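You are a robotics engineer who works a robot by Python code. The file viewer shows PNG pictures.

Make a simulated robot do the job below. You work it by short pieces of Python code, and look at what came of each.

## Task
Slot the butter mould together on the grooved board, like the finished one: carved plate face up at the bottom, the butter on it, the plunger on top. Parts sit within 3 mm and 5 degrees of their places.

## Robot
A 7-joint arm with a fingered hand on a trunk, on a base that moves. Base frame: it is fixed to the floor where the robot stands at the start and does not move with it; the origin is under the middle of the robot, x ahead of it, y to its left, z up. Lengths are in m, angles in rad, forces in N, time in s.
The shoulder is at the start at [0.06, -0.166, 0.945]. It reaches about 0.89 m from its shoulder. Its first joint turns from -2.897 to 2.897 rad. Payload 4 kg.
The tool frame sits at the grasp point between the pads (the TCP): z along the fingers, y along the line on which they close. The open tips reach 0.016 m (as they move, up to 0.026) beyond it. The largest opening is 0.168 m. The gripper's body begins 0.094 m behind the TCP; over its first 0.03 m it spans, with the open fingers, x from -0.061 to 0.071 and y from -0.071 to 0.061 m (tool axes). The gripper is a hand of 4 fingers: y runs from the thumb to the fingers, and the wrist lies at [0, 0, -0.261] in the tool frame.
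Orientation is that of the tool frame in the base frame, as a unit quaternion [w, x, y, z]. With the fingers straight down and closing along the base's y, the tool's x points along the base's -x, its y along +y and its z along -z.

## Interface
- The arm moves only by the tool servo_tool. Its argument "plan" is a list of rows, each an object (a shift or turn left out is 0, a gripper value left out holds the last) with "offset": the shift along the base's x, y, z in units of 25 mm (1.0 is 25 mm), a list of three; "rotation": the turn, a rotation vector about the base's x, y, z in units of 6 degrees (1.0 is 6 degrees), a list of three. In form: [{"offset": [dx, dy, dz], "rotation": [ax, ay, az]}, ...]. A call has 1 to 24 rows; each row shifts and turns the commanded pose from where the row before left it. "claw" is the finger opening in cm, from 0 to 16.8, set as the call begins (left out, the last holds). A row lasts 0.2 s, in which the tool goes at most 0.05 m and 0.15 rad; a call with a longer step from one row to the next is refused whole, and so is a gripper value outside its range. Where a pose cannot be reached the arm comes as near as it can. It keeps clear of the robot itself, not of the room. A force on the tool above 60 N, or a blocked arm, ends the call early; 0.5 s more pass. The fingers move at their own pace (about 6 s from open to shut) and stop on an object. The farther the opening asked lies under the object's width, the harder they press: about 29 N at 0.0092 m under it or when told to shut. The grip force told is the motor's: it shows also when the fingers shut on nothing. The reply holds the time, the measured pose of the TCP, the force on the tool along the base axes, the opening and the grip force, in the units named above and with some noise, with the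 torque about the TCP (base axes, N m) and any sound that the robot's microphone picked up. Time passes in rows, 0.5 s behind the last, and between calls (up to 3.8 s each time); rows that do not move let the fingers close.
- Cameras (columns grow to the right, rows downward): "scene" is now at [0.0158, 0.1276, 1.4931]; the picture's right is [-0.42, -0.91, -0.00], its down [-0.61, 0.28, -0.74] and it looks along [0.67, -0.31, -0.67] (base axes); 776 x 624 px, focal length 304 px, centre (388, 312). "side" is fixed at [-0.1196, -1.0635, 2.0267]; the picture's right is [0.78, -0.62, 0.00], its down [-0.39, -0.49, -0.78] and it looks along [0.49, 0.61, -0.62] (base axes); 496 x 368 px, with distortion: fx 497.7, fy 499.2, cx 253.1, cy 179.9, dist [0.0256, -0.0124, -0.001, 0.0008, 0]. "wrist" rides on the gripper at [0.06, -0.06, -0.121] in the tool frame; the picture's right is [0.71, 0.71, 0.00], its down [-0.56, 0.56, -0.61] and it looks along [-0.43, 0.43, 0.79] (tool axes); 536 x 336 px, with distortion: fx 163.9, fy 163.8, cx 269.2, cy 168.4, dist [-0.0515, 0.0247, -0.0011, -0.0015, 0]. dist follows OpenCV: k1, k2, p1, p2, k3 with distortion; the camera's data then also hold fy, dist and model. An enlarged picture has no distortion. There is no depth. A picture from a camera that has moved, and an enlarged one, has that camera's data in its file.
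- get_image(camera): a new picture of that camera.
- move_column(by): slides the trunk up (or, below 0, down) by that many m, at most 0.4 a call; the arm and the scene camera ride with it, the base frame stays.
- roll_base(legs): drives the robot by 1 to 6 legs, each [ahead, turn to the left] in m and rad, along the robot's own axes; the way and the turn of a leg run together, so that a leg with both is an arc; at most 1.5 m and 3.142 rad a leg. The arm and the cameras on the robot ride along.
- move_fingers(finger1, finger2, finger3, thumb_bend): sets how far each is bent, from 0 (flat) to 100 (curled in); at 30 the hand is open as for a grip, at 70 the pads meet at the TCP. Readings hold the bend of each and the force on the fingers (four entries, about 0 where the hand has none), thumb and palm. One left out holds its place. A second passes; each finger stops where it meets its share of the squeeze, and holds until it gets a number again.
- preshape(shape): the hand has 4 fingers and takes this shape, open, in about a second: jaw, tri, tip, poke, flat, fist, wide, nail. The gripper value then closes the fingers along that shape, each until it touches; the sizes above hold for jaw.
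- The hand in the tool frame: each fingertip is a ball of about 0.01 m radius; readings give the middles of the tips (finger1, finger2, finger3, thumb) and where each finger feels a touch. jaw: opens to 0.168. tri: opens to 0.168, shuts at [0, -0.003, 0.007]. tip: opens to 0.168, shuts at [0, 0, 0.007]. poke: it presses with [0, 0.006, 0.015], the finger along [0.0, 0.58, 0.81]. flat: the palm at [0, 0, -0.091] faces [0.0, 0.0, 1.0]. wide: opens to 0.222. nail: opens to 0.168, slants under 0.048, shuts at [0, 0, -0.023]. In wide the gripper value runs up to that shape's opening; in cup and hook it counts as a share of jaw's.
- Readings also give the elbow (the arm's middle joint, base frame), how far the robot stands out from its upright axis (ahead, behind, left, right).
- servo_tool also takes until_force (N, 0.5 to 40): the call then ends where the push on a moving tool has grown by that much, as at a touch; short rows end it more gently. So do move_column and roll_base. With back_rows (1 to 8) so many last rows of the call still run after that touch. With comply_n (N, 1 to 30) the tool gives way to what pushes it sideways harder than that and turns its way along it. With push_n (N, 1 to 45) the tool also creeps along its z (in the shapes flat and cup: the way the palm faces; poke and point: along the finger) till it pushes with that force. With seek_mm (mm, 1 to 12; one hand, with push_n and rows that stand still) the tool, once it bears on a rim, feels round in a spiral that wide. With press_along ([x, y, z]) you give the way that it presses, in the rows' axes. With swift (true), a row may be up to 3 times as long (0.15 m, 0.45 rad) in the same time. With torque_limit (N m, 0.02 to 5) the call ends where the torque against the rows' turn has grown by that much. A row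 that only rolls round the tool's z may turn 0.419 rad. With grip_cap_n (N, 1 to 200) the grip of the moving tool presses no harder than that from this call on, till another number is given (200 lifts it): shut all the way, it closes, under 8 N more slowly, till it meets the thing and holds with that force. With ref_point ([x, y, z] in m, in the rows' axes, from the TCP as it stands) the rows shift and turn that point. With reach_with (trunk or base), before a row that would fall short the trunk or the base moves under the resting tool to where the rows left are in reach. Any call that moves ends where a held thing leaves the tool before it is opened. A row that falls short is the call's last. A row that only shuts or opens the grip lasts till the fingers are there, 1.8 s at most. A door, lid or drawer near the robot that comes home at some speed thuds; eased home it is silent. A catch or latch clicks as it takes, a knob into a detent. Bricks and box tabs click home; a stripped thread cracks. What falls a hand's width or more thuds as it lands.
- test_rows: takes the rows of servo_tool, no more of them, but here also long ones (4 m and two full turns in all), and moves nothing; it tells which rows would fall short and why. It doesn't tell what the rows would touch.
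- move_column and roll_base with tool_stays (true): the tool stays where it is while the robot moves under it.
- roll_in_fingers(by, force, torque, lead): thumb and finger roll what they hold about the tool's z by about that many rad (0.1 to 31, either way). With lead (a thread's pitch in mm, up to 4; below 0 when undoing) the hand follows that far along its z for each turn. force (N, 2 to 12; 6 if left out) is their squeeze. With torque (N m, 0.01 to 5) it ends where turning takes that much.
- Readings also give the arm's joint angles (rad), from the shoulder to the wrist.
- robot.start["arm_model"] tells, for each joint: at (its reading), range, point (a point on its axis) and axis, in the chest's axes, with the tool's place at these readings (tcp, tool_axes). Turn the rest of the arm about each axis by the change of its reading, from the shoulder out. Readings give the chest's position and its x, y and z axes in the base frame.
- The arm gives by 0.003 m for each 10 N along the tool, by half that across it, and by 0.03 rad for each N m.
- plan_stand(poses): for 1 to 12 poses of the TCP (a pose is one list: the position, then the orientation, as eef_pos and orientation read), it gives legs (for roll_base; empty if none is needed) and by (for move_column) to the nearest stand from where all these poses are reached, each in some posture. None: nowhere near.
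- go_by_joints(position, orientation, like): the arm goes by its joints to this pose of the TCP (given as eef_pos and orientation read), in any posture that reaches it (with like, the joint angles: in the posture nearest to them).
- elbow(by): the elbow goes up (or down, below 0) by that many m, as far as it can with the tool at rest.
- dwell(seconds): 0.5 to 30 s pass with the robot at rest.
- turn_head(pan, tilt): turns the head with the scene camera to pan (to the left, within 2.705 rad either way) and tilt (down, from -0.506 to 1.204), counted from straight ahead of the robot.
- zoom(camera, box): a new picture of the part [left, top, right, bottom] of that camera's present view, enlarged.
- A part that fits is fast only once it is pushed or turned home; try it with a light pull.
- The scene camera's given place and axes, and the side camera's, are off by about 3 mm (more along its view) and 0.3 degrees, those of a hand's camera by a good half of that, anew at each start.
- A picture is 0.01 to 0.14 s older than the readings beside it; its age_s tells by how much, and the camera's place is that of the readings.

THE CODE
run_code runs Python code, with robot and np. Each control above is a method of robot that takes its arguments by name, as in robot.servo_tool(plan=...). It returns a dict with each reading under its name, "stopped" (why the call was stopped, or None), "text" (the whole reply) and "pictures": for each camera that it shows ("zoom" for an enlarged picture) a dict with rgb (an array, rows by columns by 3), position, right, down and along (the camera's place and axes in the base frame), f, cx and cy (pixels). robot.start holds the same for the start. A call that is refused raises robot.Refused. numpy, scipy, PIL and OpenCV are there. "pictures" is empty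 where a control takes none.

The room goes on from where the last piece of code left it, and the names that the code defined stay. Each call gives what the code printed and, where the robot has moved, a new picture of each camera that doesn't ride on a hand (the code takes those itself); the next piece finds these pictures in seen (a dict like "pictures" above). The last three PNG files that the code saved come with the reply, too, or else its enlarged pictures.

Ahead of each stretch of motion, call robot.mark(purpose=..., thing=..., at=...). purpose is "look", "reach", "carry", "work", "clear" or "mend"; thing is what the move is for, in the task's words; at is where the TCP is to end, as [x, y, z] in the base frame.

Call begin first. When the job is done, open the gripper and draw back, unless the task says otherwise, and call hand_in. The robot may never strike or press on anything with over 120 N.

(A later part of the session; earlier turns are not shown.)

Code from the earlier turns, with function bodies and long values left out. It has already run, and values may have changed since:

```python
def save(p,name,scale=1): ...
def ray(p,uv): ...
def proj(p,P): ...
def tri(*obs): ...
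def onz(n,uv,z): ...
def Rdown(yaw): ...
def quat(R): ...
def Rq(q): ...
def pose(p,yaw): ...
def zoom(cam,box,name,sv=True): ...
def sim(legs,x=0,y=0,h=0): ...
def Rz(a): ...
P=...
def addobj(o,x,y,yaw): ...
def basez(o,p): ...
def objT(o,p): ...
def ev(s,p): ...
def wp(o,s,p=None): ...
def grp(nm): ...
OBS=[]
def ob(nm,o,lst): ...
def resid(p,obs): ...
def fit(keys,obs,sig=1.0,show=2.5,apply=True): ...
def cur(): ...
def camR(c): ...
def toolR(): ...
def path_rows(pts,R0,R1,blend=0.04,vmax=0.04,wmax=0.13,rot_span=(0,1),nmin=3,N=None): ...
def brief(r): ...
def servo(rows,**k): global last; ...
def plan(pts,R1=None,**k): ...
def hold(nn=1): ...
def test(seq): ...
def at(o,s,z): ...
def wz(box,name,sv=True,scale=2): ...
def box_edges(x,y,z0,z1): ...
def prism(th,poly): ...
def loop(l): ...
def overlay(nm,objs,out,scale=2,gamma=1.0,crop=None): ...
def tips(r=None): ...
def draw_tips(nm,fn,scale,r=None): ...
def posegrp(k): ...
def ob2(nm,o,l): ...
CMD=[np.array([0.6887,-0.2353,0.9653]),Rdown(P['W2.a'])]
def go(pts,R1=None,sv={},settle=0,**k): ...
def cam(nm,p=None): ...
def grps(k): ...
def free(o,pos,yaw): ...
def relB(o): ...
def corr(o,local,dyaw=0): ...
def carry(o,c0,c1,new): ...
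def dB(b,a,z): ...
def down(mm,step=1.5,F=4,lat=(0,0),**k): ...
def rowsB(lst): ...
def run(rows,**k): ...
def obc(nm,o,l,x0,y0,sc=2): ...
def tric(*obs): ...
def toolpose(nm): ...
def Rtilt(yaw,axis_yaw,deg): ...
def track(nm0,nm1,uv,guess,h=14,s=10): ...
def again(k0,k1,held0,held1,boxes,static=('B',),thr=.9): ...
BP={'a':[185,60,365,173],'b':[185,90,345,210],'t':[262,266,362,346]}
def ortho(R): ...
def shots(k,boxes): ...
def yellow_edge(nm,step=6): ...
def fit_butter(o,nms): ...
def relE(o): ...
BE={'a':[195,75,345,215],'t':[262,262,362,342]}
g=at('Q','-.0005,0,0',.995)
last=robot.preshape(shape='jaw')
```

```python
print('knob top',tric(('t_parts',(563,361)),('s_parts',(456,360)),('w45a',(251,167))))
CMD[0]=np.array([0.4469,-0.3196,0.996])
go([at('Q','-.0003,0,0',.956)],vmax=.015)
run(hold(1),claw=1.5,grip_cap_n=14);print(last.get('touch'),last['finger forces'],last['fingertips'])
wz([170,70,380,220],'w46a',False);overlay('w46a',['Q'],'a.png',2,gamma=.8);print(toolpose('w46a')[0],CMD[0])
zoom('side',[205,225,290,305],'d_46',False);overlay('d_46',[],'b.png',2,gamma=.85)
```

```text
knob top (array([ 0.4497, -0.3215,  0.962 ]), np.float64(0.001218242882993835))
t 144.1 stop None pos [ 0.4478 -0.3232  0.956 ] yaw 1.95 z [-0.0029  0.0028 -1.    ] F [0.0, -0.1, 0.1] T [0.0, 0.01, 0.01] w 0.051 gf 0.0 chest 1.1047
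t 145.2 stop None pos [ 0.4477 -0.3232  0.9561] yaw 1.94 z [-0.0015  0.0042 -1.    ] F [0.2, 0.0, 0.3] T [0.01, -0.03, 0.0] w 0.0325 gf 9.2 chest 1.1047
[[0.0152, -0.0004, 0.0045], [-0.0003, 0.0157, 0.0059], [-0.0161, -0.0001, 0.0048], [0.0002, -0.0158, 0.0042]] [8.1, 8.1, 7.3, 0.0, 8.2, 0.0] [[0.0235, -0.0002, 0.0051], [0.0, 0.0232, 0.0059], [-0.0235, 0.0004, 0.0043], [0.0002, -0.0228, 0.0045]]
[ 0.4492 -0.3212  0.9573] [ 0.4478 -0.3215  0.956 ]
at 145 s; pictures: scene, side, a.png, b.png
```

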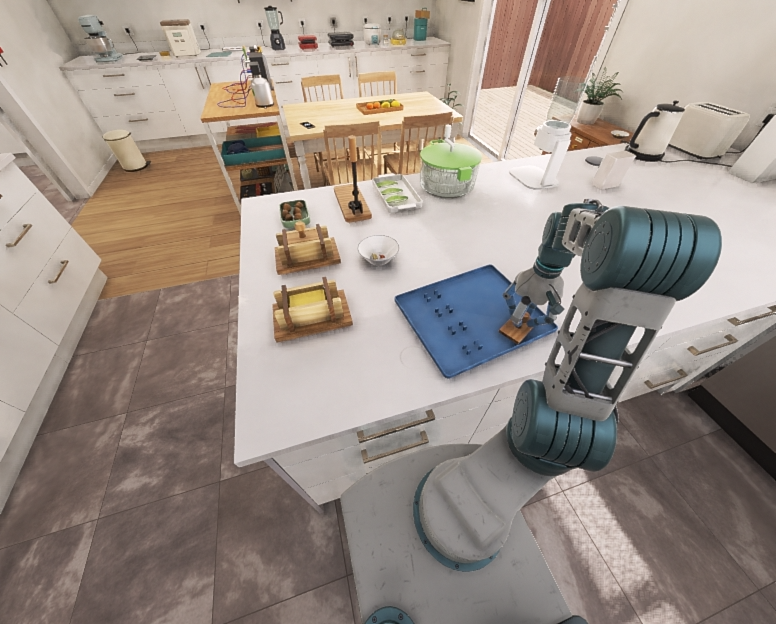

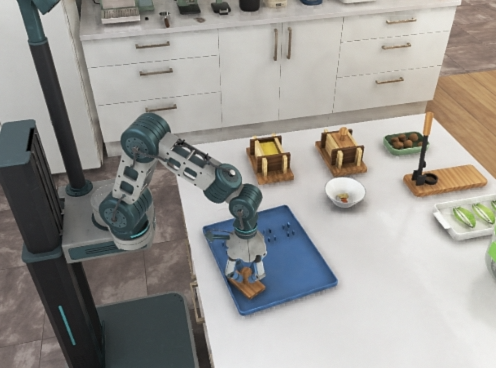

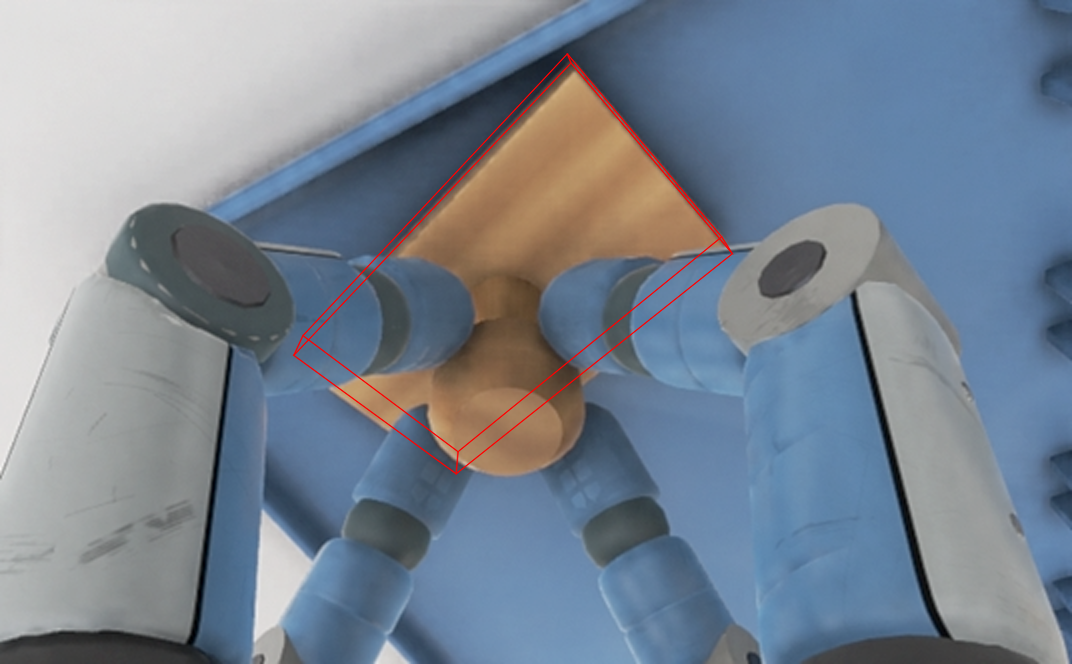

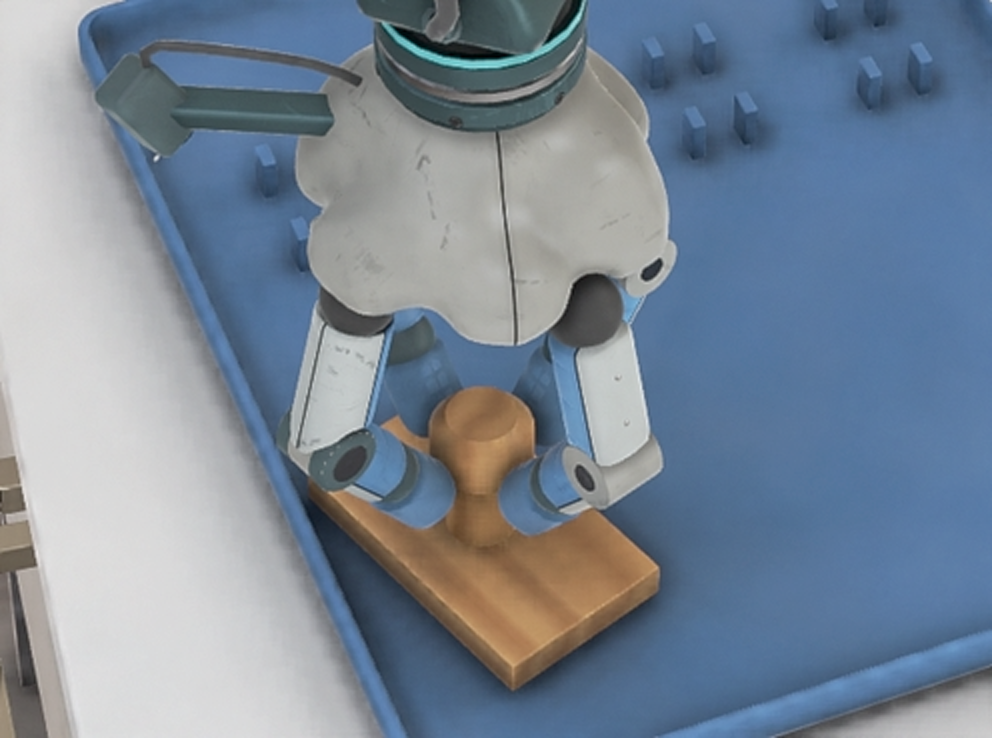

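```python
tgt=at('B','0,-.0005,0',1.048)
robot.mark(purpose='carry',thing='plunger, into the mould on top of the butter',at=at('B','0,0,0',1.028).tolist())
go([np.r_[CMD[0][:2],1.04],np.r_[tgt[:2],1.066],tgt],Rdown(P['B.a']),blend=[(.05,.04),(.045,.018)],vmax=.038,rot_span=(.14,.9),settle=1)
print(last.get('touch'),last['finger forces'])
BQ={'a':[215,65,345,200],'t':[262,262,362,342]}
shots(47,BQ);K=grps(47)+carry('Q','w46a','w47a','Qh47');relB('Qh47')
overlay('w47a',[],'a.png',2,gamma=.8);overlay('t_47',[],'c.png',2,crop=(80,60,740,560),gamma=.8)
zoom('side',[238,112,300,185],'d_47',False);overlay('d_47',[],'b.png',3,gamma=.8)
```

```text
t 150.0 stop None pos [0.869  0.0714 1.0468] yaw -25.07 z [ 0.0017  0.0011 -1.    ] F [-0.2, -0.9, -1.5] T [-0.01, 0.0, 0.02] w 0.0328 gf 14.5 chest 1.1049
[[0.0162, -0.0002, 0.0044], [-0.0005, 0.0155, 0.0051], [-0.0169, 0.0, 0.0047], [0.0006, -0.0158, 0.0052]] [11.2, 11.3, 10.4, 0.1, 10.8, 0.1]
Qh47 in board frame mm [ 0.61 -0.99 93.87] rot deg [-0.2  -0.28  0.19]
at 150 s; pictures: scene, side, a.png, c.png, b.png
```

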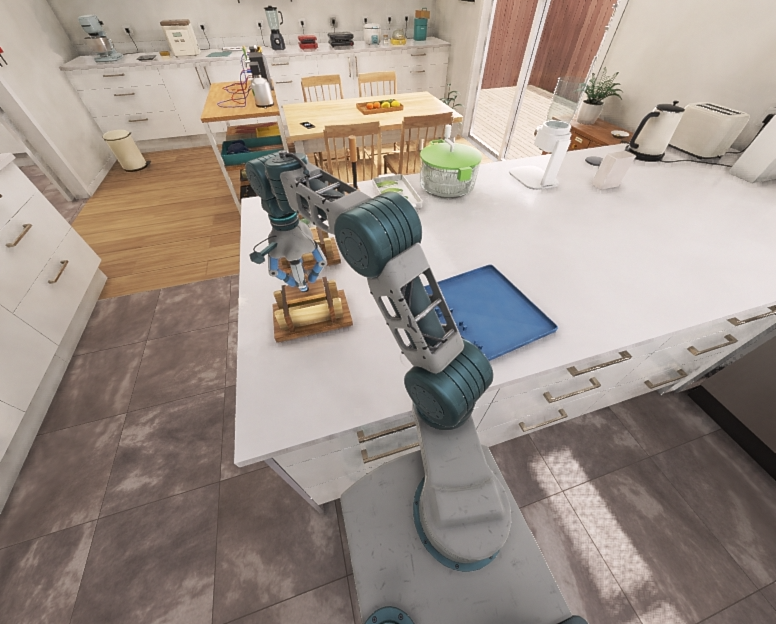

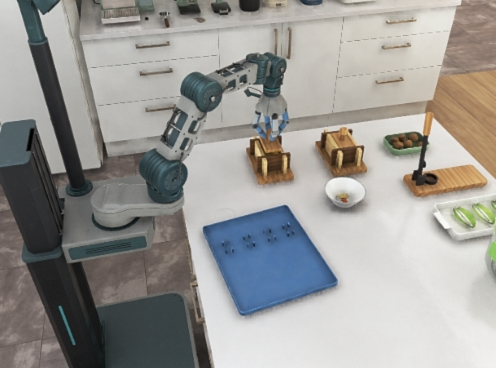

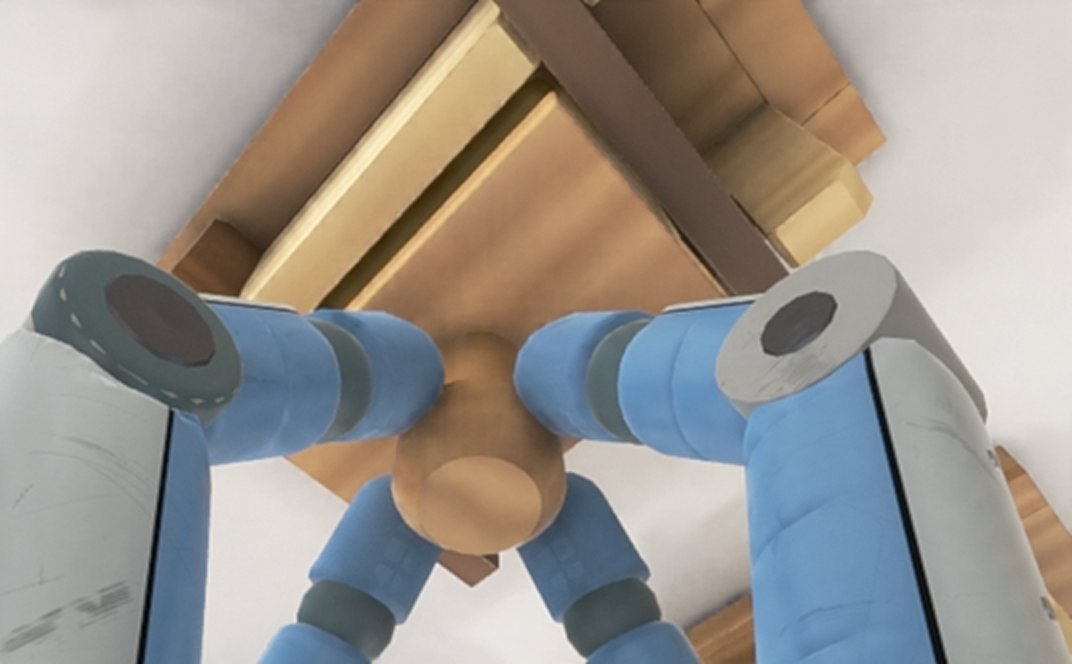

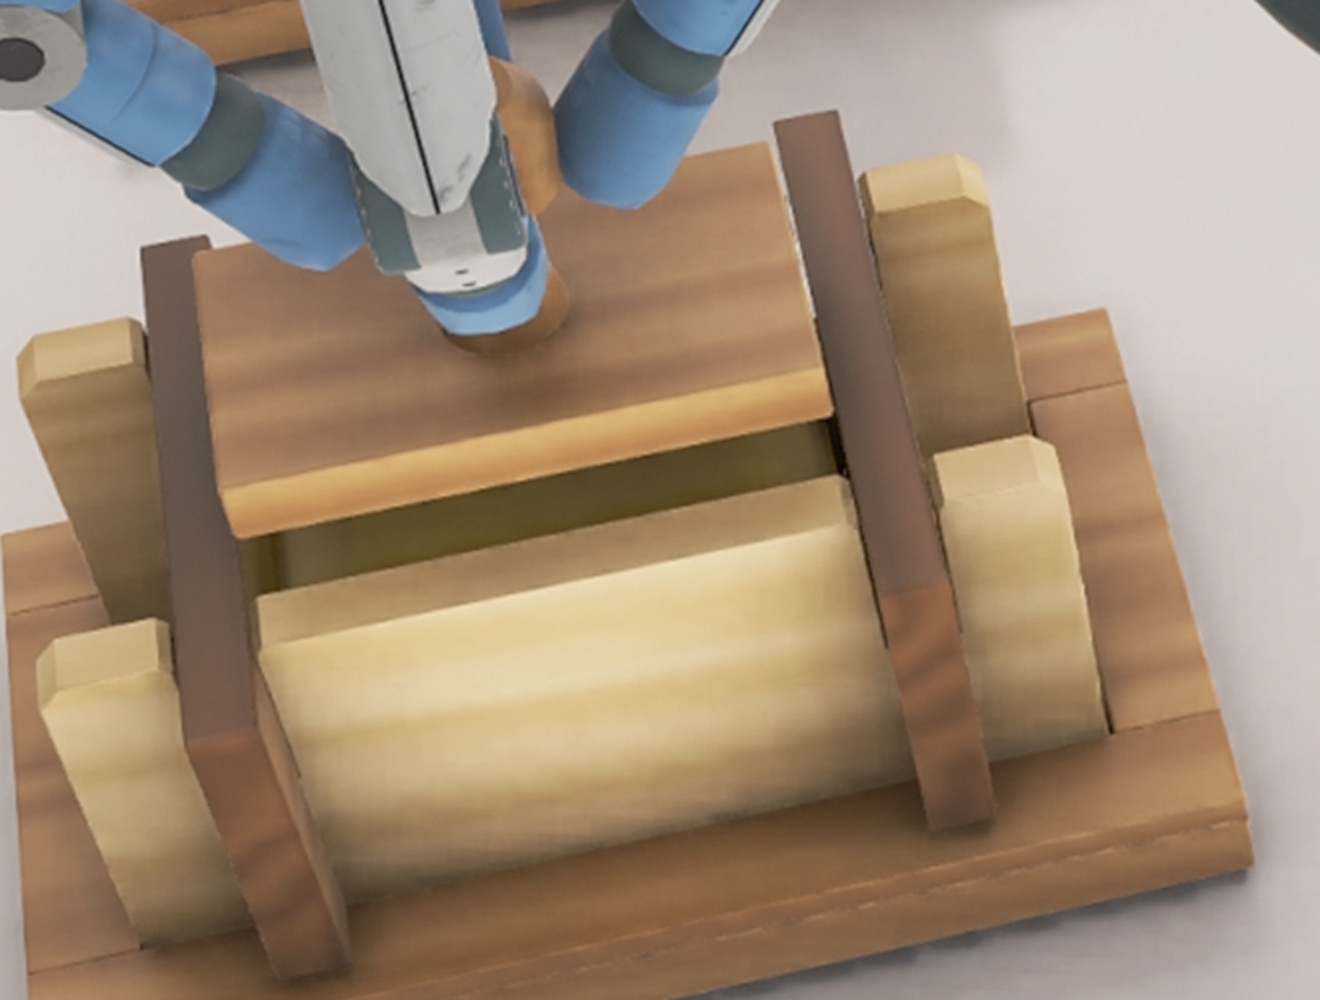

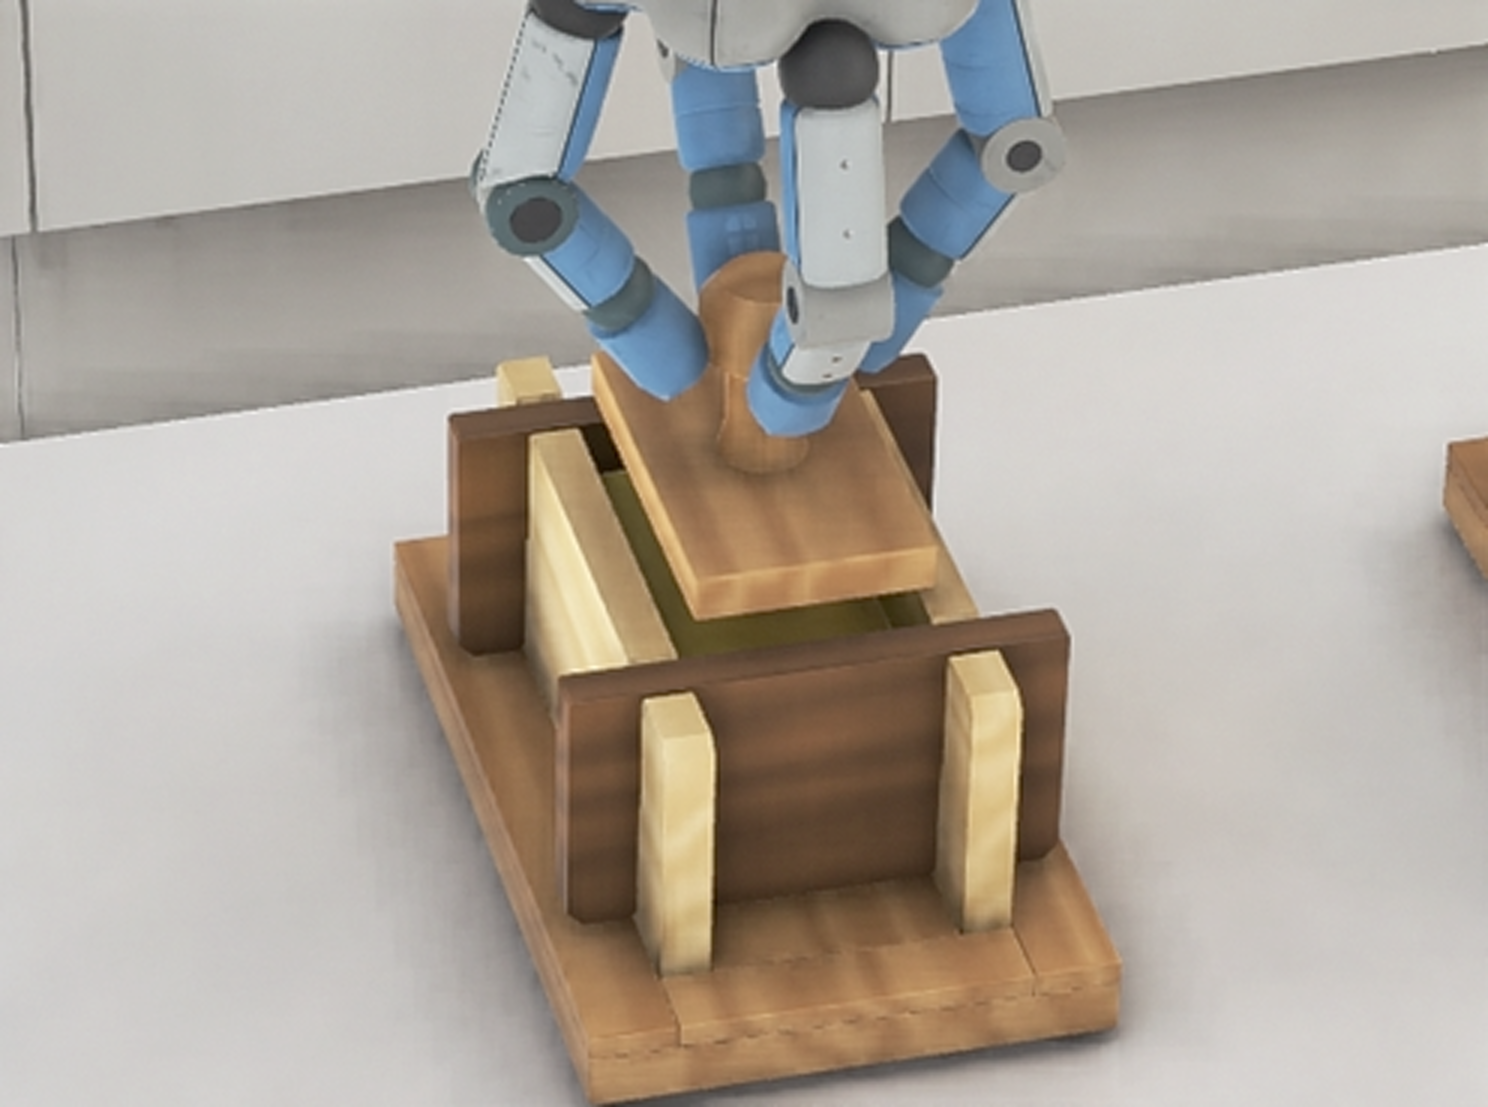

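```python
n0=len(OBS)
ob2('w47a','Qh47',[('-QW,QL,QH',558,96)])
ob2('w47a','Wn',[('WT,S1-C,WH',538,66),('-WT,S1-C,WH',498,19)][:1]);ob2('w47a','B',[('BW,BL,BH',888,140),('GW,BL,BH',852,82)])
obc('t_47','Qh47',[('QW,QL,QH',193,254),('QW,-QL,QH',769,140),('-QW,-QL,QH',824,365),('-QW,QL,QH',218,490),('-QW,QL,0',236,541),('-QW,-QL,0',836,415)],80,60)
obc('t_47','B',[('BW,-BL,BH',1107,307),('GW,-GL,BH',1030,401),('-GW,-GL,BH',1114,734),('-GW,GL,BH',140,950),('-BW,-BL,0',1255,864)],80,60)
obc('t_47','El',[('-ET,EL,EH',139,247),('ET,EL,EH',208,233)],80,60);obc('t_47','Er',[('-ET,EL,EH',773,121),('ET,EL,EH',837,109)],80,60)
obc('d_47','Qh47',[('-QW,QL,QH',592,353),('-QW,-QL,QH',696,578),('QW,-QL,QH',939,545),('-QW,-QL,0',696,620),('QW,-QL,0',937,587)],0,0,3)
obc('d_47','El',[('-ET,EL,EH',925,351)],0,0,3);obc('d_47','Er',[('-ET,EL,EH',1058,608)],0,0,3)
_=fit(K+['El.x','El.y','Er.x','Er.y'],OBS[n0:]);relB('Qh47');relE('El');relE('Er');print(CMD[0],toolpose('w47a')[0])
```

```text
rms 0.88
   ('w47a', 'Qh47', '-QW,QL,QH') [0.4 2.5]
cp47_0=0.2±0.4; cp47_1=0.0±0.4; cp47_2=-0.0±0.5; cp47_3=0.06±0.10°; cp47_4=0.05±0.09°; cp47_5=-0.04±0.11°; cq47_0=-0.1±0.2; cq47_1=0.1±0.2; cq47_2=0.4±0.6; Qh47.x=870.0±0.3; Qh47.y=71.8±0.2; Qh47.z=998.8±0.4; Qh47.a=-24.62±0.24°; Qh47.r=0.65±0.33°; Qh47.p=-0.18±0.47°; El.x=892.8±0.4; El.y=123.5±0.3; Er.x=844.9±0.4; Er.y=21.5±0.3
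Qh47 in board frame mm [ 2.53  0.1  95.74] rot deg [ 0.65 -0.17  0.8 ]
El foot [ 0.91 56.6  19.6 ] slot tops [ 0.91 56.6  52.52] rot deg [ 0.  0. -0.]
Er foot [  1.42 -56.18  19.6 ] slot tops [  1.42 -56.18  52.52] rot deg [ 0.  0. -0.]
[0.8675 0.0724 1.048 ] [0.8687 0.0717 1.0486]
at 150 s; pictures: none, as the robot has not moved
```

```python
p1,R1=corr('Qh47',[.0012,.0002,.0885])
go([p1],R1,nmin=3)
again(47,48,'Qh47','Qh48',BQ,static=('B','Wn','El','Er'),thr=.92)
carry('Qh47','w47a','w48a','Qx');relB('Qx')
overlay('w48a',[],'a.png',2,gamma=.8);overlay('t_48',['Qx'],'c.png',2,crop=(80,60,740,560),gamma=.8)
zoom('side',[238,112,300,185],'d_48',False);overlay('d_48',['Qx'],'b.png',3,gamma=.8,crop=(100,50,400,369))
```

```text
t 151.1 stop None pos [0.8679 0.0714 1.0401] yaw -25.99 z [-0.0023 -0.0038 -1.    ] F [0.3, -0.3, -0.2] T [-0.02, 0.02, 0.02] w 0.0327 gf 13.7 chest 1.1049
tracked {('w48a', 'Qh48'): 1, ('w48a', 'B'): 2, ('t_48', 'Qh48'): 3, ('t_48', 'B'): 5, ('t_48', 'El'): 1, ('t_48', 'Er'): 2}
rms 0.64
cp48_0=-0.2±0.4; cp48_1=-0.1±0.4; cp48_2=-0.2±0.5; cp48_3=0.09±0.10°; cp48_4=0.03±0.09°; cp48_5=-0.05±0.11°; cq48_0=-0.1±0.2; cq48_1=-0.0±0.1; cq48_2=0.3±0.5; Qh48.x=868.7±3.0; Qh48.y=73.5±0.6; Qh48.z=992.0±2.5; Qh48.a=-25.27±2.56°; Qh48.r=0.35±2.38°; Qh48.p=2.82±3.70°
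Qh48 in board frame mm [ 0.62  1.1  88.96] rot deg [0.35 2.82 0.15]
Qx in board frame mm [ 1.7   0.73 88.31] rot deg [ 0.23  0.   -0.15]
at 151 s; pictures: scene, side, a.png, c.png, b.png
```

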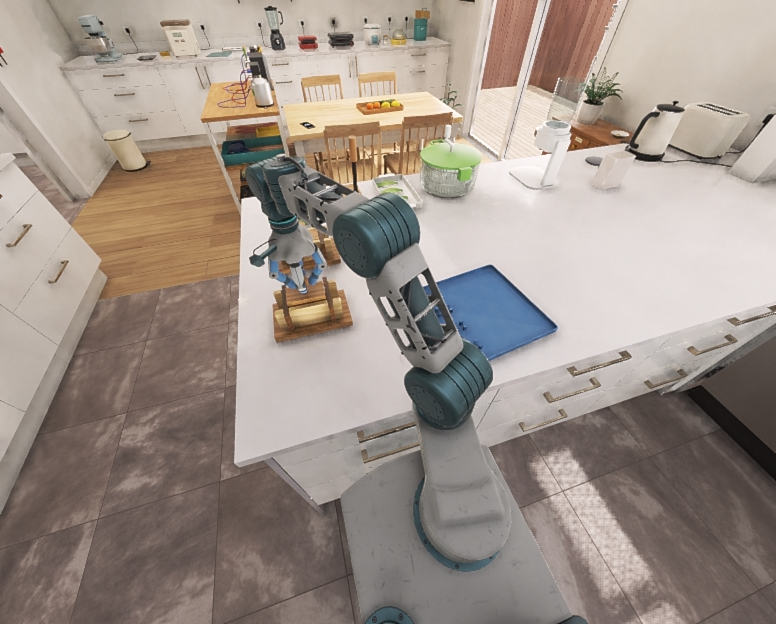

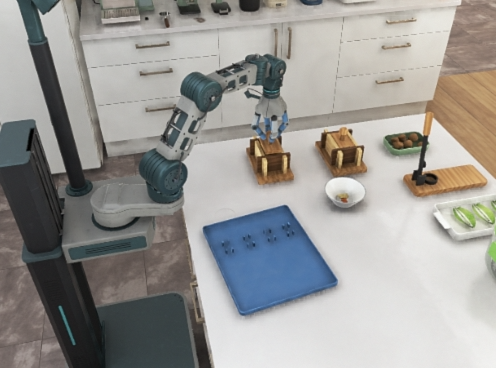

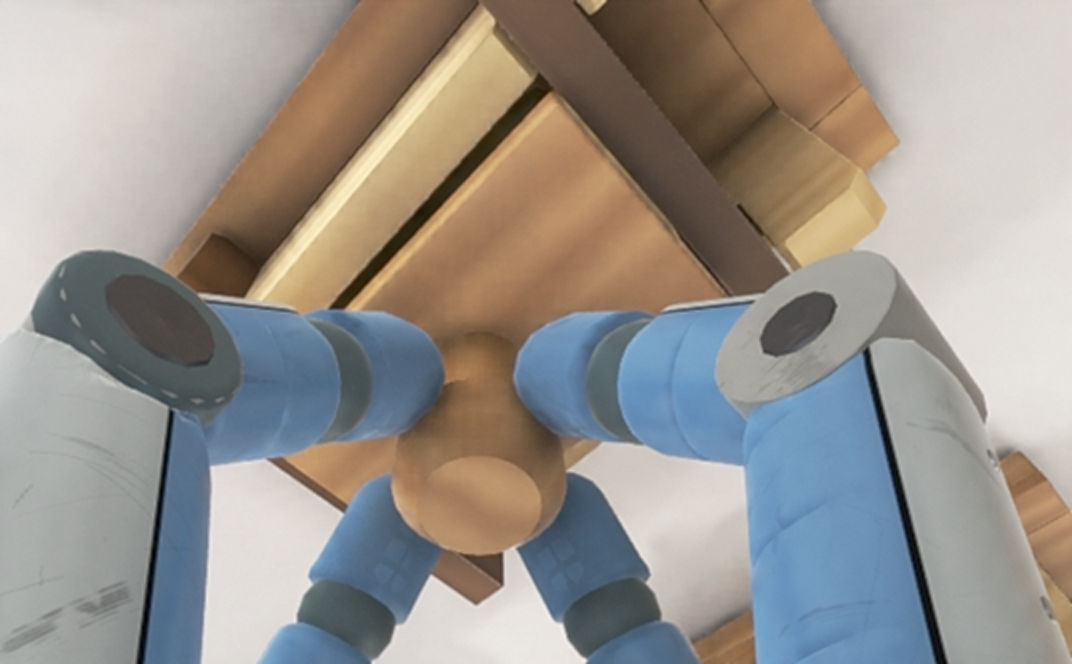

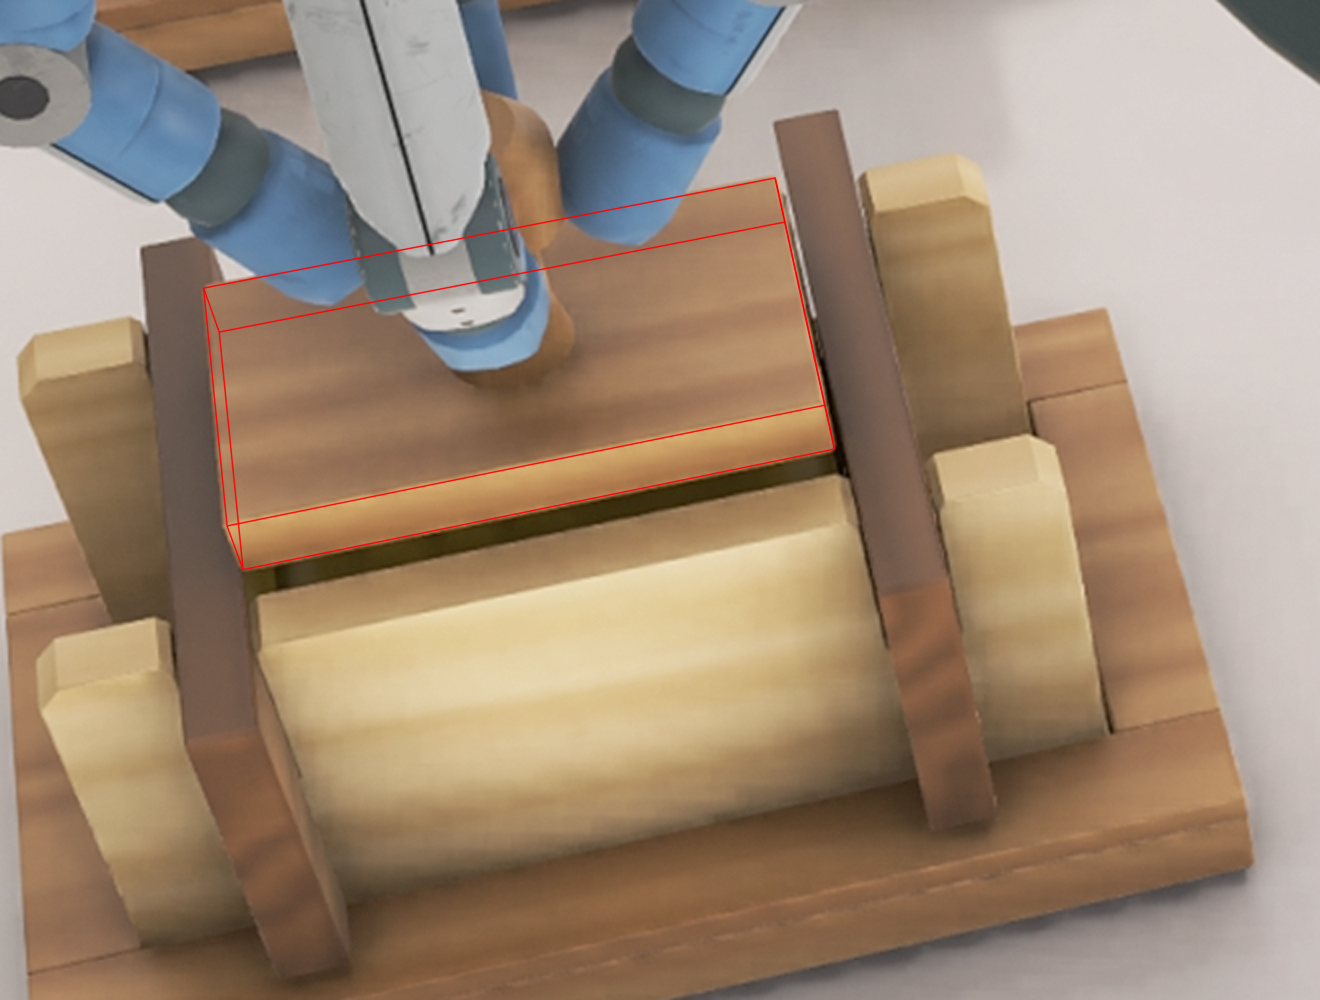

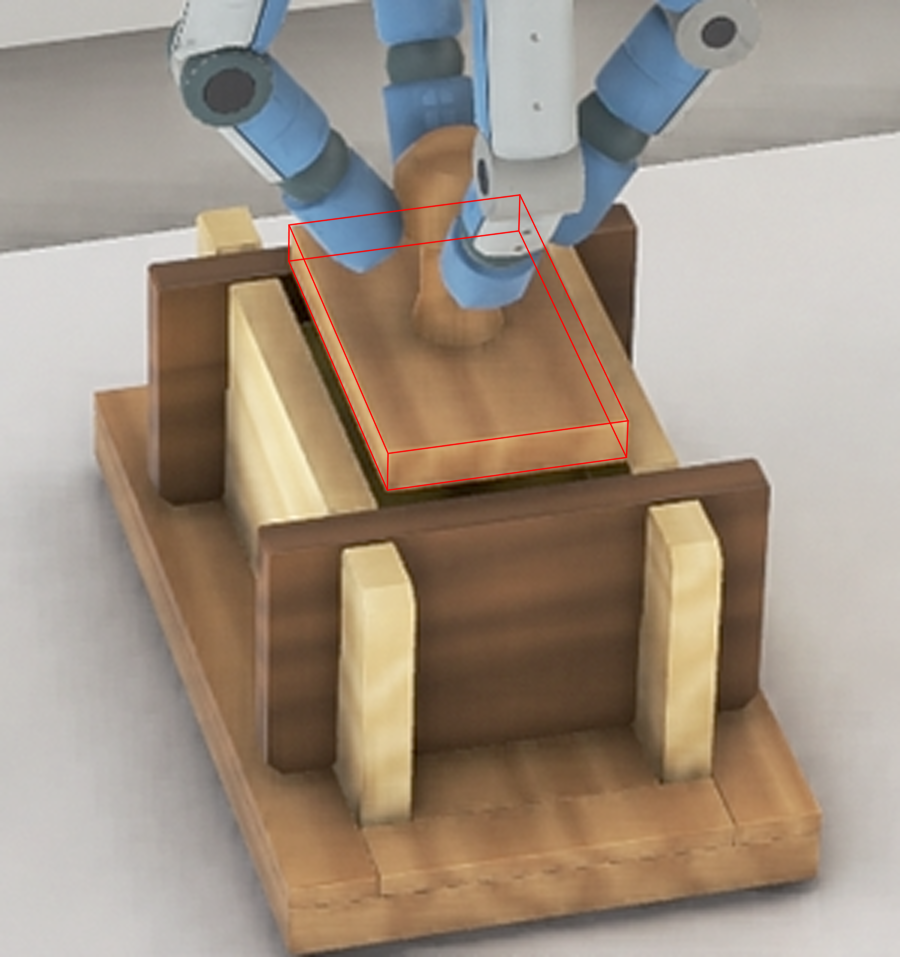

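```python
run(rowsB([((-.45,-.25,-.8),(0,0,0))]*2+[((0,0,-2),(0,0,0))]*6+[((0,0,-1.2),(0,0,0))]*6),until_force=3.5)
shots(49,BQ);carry('Qh47','w47a','w49a','Qx');relB('Qx')
overlay('w49a',[],'a.png',2,gamma=.8);overlay('t_49',[],'c.png',2,crop=(80,60,740,560),gamma=.8)
zoom('side',[238,112,300,185],'d_49',False);overlay('d_49',[],'b.png',3,gamma=.8,crop=(100,50,400,369))
```

```text
t 153.8 stop stopped in row 11: the force on the tool changed by as much as was asked; the commanded pose now lies on the row's line, as far along as the tool got pos [0.8673 0.0732 1.0254] yaw -25.99 z [-0.0023 -0.0038 -1.    ] F [-0.7, 0.3, 1.6] T [0.03, 0.03, 0.0] w 0.0328 gf 14.2 chest 1.1043
Qx in board frame mm [ 0.01  1.5  73.43] rot deg [ 0.28 -0.03 -0.2 ]
at 154 s; pictures: scene, side, a.png, c.png, b.png
```

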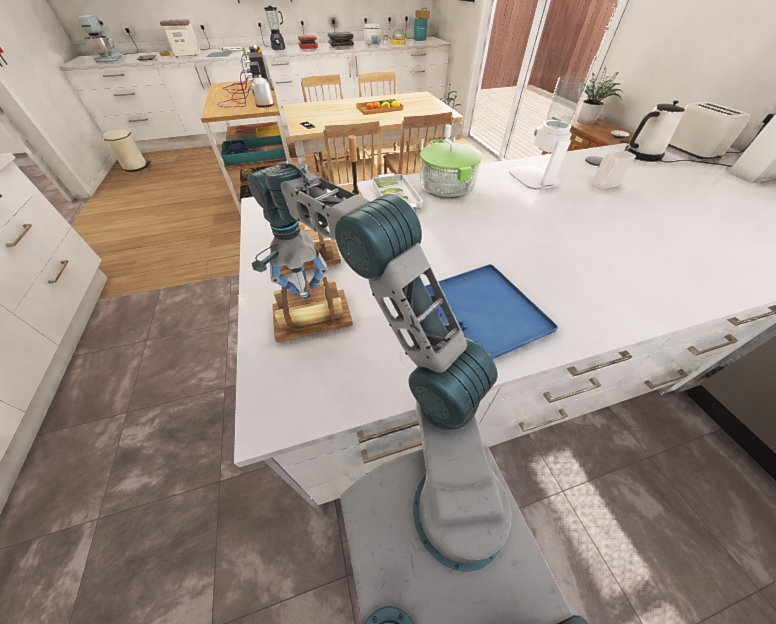

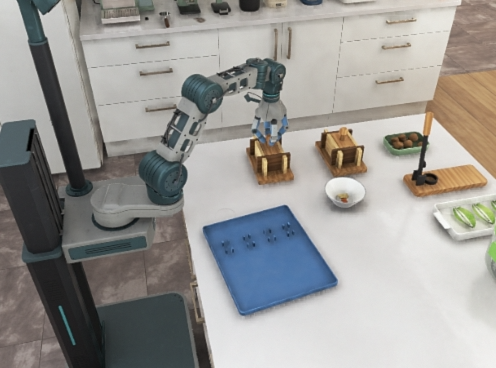

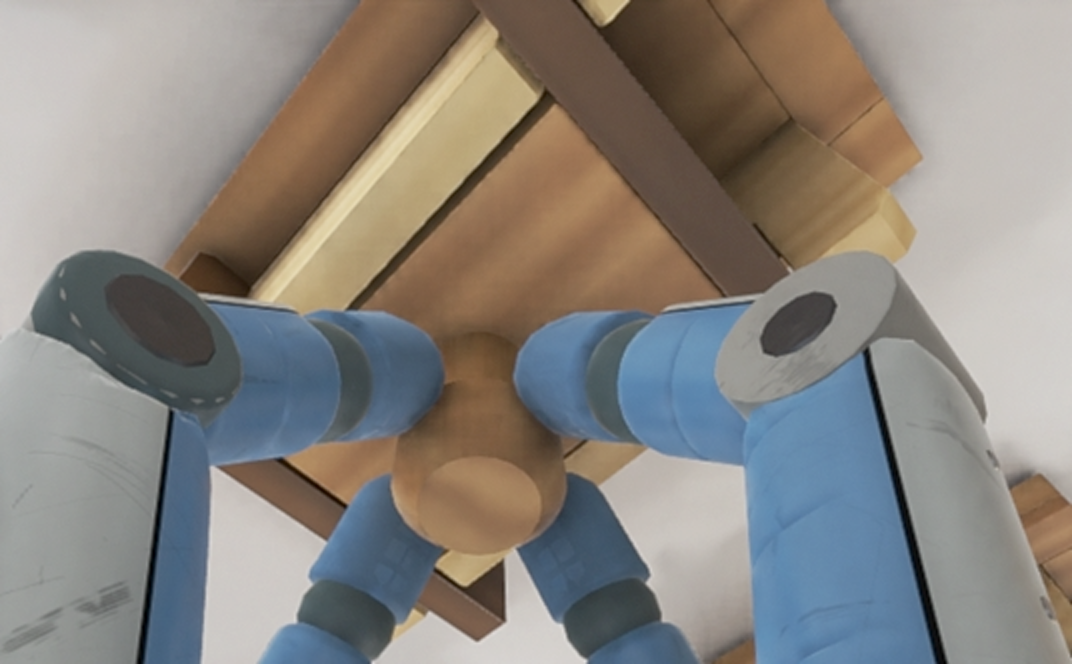

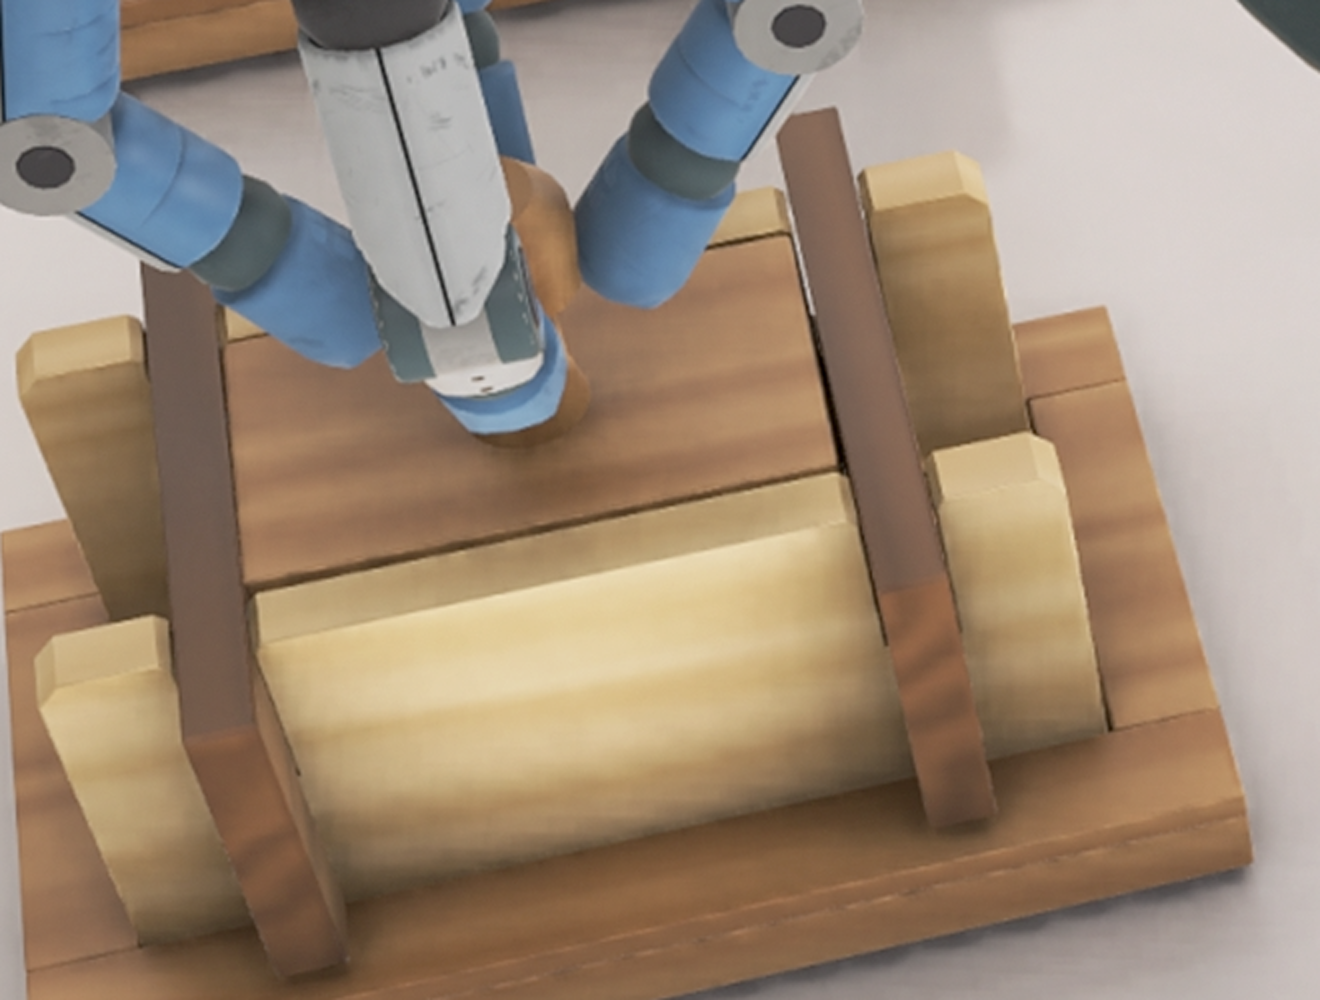

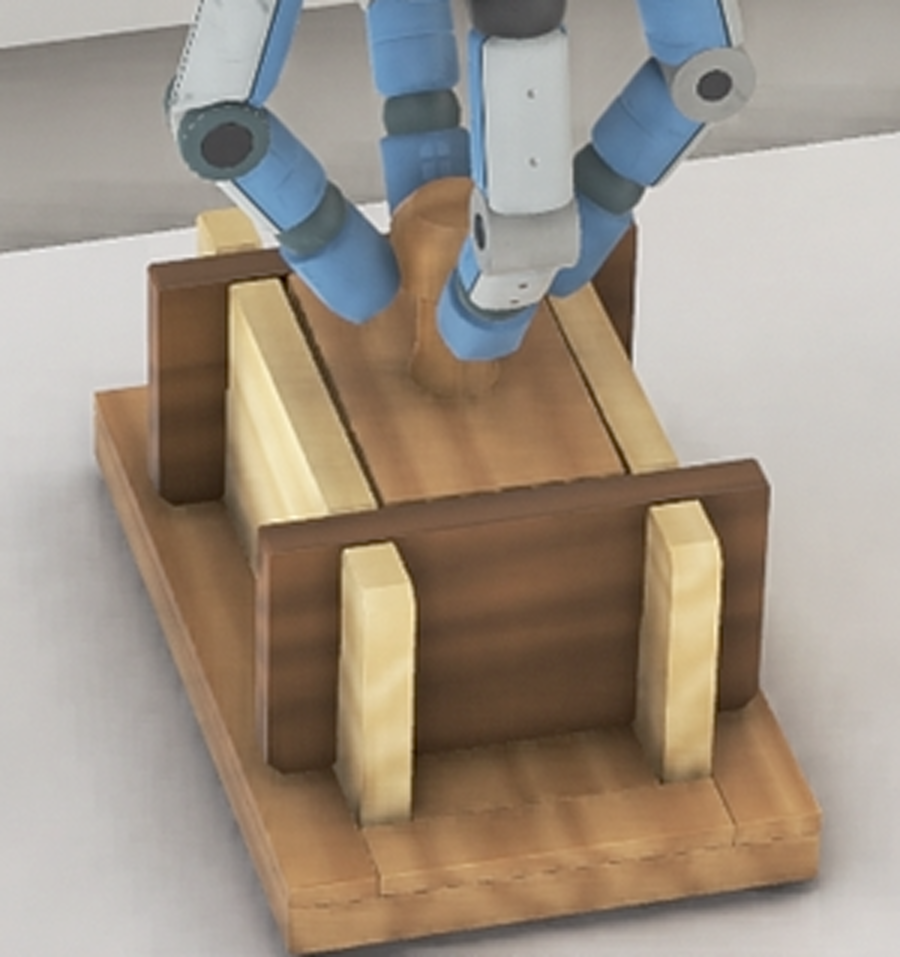

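```python
end=np.array([.66,-.08,1.14])
robot.mark(purpose='clear',thing='plunger and the finished mould',at=end.tolist())
run(hold(3)+path_rows([CMD[0],CMD[0]+[0,0,.085],end],CMD[1],CMD[1],blend=[(.04,.05)],vmax=.035),claw=12)
zoom('scene',[255,212,365,350],'t_50b',False);overlay('t_50b',[],'a.png',2,crop=(130,0,650,624))
zoom('side',[238,115,378,195],'d_50',False);overlay('d_50',[],'b.png',3)
zoom('scene',BQ['t'],'t_50',False);free('Qf',wp('B','0,0,.0738'),P['B.a']);overlay('t_50',[],'c.png',2,crop=(80,60,740,560))
```

```text
t 158.6 stop None pos [ 0.6621 -0.0806  1.1408] yaw -25.99 z [-0.0023 -0.0038 -1.    ] F [-0.2, -0.9, -0.1] T [0.02, 0.03, -0.01] w 0.1203 gf 0.0 chest 1.1045
at 159 s; pictures: scene, side, a.png, b.png, c.png
```

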